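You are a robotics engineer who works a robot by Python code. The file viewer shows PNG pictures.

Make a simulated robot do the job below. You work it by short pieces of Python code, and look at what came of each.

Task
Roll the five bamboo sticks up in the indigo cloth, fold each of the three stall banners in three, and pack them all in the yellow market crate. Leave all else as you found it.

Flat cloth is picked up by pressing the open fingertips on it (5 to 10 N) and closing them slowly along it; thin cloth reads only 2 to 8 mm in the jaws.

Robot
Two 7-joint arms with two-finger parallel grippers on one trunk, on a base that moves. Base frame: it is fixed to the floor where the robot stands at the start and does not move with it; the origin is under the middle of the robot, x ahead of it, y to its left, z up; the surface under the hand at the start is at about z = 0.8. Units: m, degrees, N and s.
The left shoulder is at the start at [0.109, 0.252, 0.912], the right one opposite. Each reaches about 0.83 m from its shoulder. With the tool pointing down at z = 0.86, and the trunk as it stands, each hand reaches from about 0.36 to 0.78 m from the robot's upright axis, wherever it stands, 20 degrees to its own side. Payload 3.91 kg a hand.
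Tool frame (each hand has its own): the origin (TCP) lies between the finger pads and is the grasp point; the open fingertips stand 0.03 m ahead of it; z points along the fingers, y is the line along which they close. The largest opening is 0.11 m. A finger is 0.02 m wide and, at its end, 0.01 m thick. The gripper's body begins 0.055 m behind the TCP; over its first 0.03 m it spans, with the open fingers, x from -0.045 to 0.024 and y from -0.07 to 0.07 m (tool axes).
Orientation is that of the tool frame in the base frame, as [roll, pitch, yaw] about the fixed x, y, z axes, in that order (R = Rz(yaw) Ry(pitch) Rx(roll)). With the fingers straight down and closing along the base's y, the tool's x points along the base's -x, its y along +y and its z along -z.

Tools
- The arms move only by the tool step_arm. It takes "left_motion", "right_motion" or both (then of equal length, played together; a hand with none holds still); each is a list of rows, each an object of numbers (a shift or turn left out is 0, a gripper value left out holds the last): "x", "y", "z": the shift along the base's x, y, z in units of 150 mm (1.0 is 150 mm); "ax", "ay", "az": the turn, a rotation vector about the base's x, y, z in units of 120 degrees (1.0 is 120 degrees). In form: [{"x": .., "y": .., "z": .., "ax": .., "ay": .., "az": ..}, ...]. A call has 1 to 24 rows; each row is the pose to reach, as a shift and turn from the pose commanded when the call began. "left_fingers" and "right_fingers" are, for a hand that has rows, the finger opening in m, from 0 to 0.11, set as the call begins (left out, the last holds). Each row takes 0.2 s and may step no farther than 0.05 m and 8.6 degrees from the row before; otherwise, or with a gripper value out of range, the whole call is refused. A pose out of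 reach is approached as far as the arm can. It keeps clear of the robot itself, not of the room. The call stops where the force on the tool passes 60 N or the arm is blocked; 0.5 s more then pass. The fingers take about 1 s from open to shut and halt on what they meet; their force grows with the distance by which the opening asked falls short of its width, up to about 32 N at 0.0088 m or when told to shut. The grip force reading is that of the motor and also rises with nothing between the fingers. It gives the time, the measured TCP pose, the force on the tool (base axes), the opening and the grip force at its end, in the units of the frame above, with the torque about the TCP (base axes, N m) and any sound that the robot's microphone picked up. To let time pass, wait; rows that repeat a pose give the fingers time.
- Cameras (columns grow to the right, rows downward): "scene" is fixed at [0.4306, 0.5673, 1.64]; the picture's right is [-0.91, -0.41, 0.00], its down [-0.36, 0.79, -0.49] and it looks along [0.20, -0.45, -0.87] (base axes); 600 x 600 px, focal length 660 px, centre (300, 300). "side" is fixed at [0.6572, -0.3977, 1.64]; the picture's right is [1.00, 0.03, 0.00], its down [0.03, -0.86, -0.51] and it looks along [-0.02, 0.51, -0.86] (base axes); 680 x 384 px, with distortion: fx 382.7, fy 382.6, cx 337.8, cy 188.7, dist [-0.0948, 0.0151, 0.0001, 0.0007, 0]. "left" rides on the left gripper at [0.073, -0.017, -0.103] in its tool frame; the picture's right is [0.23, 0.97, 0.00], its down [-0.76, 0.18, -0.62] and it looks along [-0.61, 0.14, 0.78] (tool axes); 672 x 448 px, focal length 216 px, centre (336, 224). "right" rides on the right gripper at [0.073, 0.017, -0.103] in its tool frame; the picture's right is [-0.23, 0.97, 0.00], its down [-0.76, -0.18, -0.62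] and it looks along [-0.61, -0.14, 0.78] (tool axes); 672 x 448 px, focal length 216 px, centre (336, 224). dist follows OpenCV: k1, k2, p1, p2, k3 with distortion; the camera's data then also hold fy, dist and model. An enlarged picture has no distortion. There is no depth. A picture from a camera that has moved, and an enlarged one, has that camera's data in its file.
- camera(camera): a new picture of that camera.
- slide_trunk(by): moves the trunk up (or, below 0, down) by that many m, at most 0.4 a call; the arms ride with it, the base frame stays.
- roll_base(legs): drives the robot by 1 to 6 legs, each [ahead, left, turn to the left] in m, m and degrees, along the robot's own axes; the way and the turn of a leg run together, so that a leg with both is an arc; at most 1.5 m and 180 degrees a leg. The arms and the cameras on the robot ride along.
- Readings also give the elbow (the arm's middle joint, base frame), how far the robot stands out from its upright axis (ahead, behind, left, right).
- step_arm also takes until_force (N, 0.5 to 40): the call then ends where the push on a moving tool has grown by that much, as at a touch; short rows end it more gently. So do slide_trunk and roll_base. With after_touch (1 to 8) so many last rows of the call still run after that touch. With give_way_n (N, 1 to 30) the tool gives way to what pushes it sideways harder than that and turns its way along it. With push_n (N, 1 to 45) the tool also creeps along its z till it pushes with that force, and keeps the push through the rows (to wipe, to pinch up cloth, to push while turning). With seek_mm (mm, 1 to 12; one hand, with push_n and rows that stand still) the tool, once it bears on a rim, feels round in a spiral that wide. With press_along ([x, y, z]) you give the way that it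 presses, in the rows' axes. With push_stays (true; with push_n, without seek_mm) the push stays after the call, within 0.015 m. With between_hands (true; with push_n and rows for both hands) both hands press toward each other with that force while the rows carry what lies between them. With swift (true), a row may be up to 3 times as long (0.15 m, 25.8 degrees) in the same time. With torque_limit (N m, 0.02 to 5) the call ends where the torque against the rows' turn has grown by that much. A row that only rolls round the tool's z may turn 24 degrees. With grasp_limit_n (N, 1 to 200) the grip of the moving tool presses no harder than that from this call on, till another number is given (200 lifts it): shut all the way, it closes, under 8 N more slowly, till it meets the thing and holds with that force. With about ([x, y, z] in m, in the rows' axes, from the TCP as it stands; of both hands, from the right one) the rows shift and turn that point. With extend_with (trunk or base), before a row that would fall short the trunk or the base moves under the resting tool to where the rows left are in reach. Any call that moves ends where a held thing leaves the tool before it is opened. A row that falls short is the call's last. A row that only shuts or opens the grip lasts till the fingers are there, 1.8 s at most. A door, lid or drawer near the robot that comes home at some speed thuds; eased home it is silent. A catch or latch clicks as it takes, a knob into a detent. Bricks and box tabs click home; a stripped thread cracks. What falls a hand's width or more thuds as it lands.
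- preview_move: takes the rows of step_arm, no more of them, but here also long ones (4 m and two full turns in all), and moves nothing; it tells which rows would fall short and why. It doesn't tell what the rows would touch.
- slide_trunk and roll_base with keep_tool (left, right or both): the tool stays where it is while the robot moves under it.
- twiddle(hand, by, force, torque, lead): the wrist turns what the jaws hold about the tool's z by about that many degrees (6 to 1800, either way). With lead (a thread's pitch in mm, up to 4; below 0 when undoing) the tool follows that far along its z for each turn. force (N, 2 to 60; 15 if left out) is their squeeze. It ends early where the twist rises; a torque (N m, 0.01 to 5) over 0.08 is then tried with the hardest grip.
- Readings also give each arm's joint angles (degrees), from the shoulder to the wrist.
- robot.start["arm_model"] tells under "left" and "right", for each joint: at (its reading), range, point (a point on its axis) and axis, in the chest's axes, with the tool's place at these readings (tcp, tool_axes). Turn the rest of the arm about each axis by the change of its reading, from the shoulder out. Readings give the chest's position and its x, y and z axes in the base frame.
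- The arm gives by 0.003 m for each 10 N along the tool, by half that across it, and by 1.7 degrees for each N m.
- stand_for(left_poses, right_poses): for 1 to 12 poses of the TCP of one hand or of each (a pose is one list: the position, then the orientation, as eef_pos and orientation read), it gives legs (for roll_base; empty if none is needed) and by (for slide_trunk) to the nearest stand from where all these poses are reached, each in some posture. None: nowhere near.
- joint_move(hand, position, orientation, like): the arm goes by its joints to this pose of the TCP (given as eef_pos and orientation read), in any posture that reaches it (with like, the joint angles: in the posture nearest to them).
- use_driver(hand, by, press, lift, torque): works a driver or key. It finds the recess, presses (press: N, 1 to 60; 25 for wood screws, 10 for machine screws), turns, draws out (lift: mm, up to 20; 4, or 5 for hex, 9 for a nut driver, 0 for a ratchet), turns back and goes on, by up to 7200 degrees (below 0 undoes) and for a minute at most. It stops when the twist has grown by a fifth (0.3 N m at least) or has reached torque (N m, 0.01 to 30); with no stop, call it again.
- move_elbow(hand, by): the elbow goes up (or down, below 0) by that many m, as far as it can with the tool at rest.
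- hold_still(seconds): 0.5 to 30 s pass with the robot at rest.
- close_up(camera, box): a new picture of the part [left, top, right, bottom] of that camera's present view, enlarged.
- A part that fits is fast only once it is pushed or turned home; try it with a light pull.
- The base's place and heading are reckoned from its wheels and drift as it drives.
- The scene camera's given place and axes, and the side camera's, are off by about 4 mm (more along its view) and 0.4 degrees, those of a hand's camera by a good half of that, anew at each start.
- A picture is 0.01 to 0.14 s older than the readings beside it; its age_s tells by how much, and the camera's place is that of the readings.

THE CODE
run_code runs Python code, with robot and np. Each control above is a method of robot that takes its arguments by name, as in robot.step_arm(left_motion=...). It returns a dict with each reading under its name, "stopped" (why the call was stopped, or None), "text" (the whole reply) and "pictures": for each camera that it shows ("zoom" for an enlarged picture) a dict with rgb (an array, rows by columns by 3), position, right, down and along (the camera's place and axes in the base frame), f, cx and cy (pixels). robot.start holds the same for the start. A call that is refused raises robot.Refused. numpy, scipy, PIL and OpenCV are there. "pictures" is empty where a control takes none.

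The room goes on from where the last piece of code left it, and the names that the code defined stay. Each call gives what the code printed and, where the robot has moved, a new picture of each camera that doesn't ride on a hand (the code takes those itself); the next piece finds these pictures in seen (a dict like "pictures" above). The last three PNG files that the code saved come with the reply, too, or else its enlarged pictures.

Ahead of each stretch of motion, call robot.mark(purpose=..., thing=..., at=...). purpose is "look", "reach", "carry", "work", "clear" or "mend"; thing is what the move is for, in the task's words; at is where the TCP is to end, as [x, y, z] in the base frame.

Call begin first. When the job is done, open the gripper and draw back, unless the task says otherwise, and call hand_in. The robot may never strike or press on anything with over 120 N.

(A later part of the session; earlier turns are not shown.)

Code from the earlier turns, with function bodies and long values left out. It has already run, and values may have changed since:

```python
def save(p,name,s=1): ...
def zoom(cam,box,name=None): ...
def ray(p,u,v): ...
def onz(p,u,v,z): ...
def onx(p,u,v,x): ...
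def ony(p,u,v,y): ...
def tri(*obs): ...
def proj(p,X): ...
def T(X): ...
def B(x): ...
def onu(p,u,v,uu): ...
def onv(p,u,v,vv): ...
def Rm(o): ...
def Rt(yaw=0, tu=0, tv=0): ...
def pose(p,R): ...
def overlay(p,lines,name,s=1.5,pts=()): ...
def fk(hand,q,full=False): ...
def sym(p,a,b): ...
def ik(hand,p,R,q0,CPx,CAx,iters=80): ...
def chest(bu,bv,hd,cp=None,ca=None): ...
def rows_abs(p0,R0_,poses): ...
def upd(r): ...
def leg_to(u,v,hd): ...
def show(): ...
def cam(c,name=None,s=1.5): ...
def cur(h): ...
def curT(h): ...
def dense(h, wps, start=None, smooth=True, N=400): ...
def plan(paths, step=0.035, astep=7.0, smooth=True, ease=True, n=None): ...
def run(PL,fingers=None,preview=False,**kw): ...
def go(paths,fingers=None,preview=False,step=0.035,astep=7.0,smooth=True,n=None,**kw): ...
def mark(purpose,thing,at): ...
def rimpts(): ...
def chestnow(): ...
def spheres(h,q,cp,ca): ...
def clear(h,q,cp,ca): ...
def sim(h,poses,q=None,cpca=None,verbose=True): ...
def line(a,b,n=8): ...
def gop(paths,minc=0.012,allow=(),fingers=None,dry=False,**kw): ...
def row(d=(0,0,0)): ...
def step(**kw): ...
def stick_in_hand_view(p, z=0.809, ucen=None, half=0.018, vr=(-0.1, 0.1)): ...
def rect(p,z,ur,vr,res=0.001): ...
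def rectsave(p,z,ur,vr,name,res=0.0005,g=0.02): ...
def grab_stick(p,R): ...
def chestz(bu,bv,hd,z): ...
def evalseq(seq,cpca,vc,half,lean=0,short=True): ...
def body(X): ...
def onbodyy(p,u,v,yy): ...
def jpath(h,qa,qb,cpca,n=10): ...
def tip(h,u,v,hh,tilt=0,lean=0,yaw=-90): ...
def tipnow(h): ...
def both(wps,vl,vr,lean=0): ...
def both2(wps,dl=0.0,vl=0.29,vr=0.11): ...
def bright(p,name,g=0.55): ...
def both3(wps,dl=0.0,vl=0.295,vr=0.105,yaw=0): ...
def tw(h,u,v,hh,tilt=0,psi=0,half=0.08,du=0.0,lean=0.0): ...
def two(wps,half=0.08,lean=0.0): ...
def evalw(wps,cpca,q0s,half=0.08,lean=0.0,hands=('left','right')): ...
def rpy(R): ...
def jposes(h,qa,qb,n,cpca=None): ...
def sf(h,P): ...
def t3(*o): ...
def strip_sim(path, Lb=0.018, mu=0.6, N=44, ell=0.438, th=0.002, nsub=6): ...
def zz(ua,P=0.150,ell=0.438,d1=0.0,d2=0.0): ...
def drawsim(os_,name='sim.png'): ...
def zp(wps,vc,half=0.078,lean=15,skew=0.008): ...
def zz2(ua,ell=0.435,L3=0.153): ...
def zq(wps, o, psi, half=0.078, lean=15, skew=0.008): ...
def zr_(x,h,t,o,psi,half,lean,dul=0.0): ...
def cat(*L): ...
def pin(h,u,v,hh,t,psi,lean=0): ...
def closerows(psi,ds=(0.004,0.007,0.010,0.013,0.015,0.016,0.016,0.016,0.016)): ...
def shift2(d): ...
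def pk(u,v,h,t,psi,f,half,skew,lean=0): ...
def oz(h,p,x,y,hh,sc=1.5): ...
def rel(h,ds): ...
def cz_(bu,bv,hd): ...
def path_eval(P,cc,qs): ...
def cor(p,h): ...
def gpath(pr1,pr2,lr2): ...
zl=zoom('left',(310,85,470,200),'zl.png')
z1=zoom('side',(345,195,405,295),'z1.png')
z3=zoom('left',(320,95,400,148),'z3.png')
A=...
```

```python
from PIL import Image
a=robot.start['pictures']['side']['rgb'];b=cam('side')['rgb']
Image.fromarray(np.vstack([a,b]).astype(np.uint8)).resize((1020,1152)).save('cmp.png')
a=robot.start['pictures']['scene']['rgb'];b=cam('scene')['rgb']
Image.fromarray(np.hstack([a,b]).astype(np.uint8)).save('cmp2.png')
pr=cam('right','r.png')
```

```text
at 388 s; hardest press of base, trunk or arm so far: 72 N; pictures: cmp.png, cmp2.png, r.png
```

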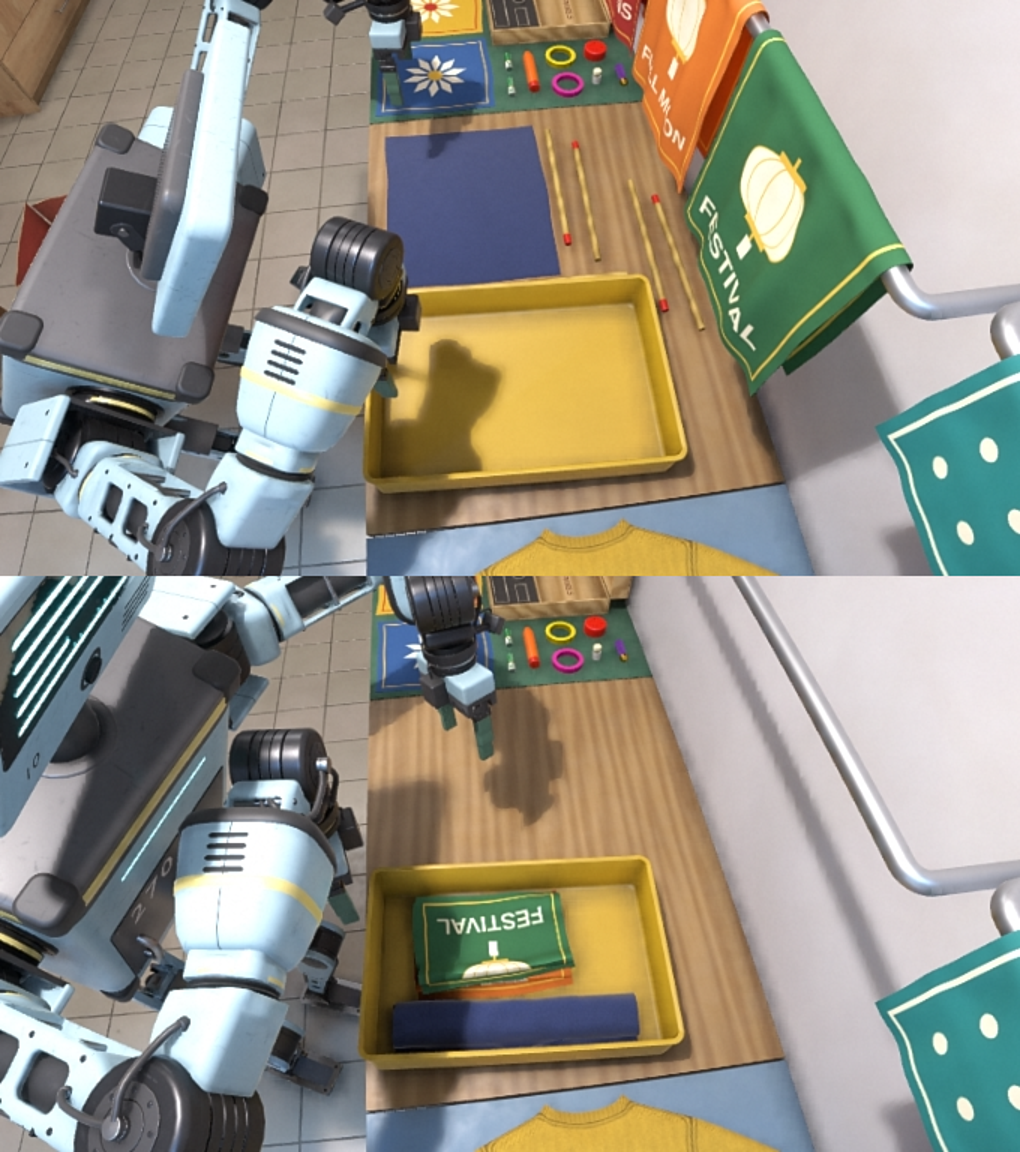

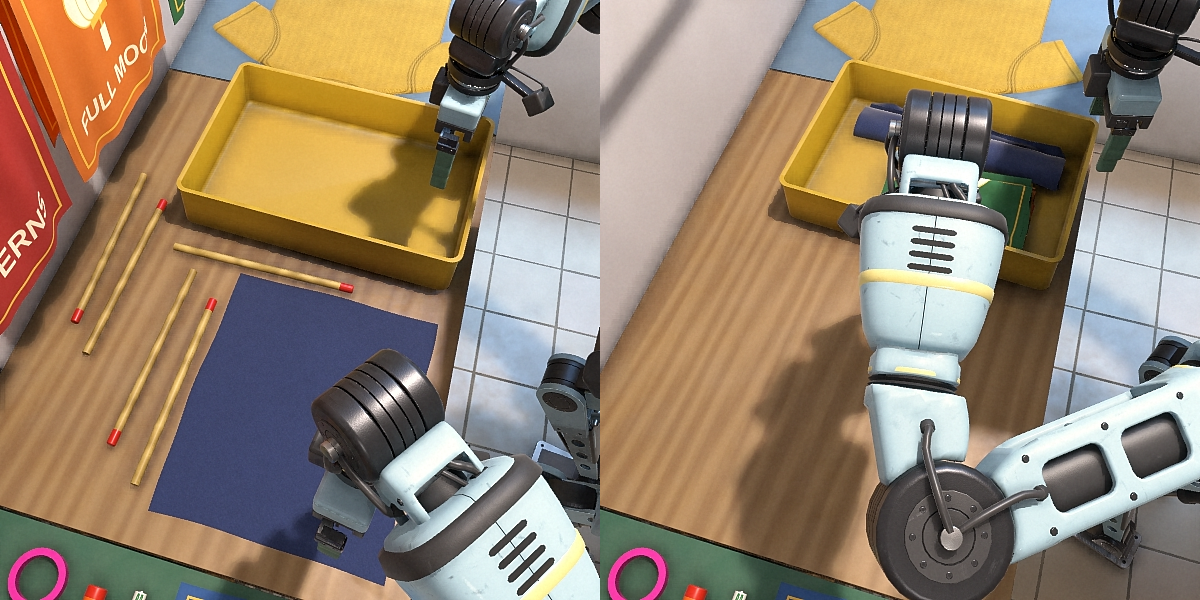

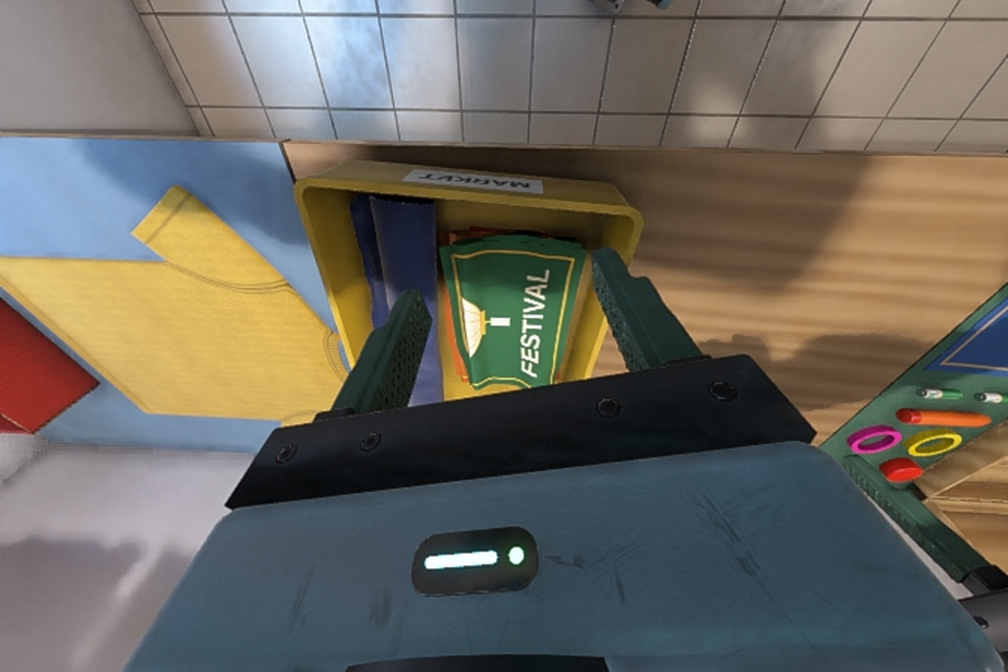

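Request:
hand_in()

```text
Handed in.
```

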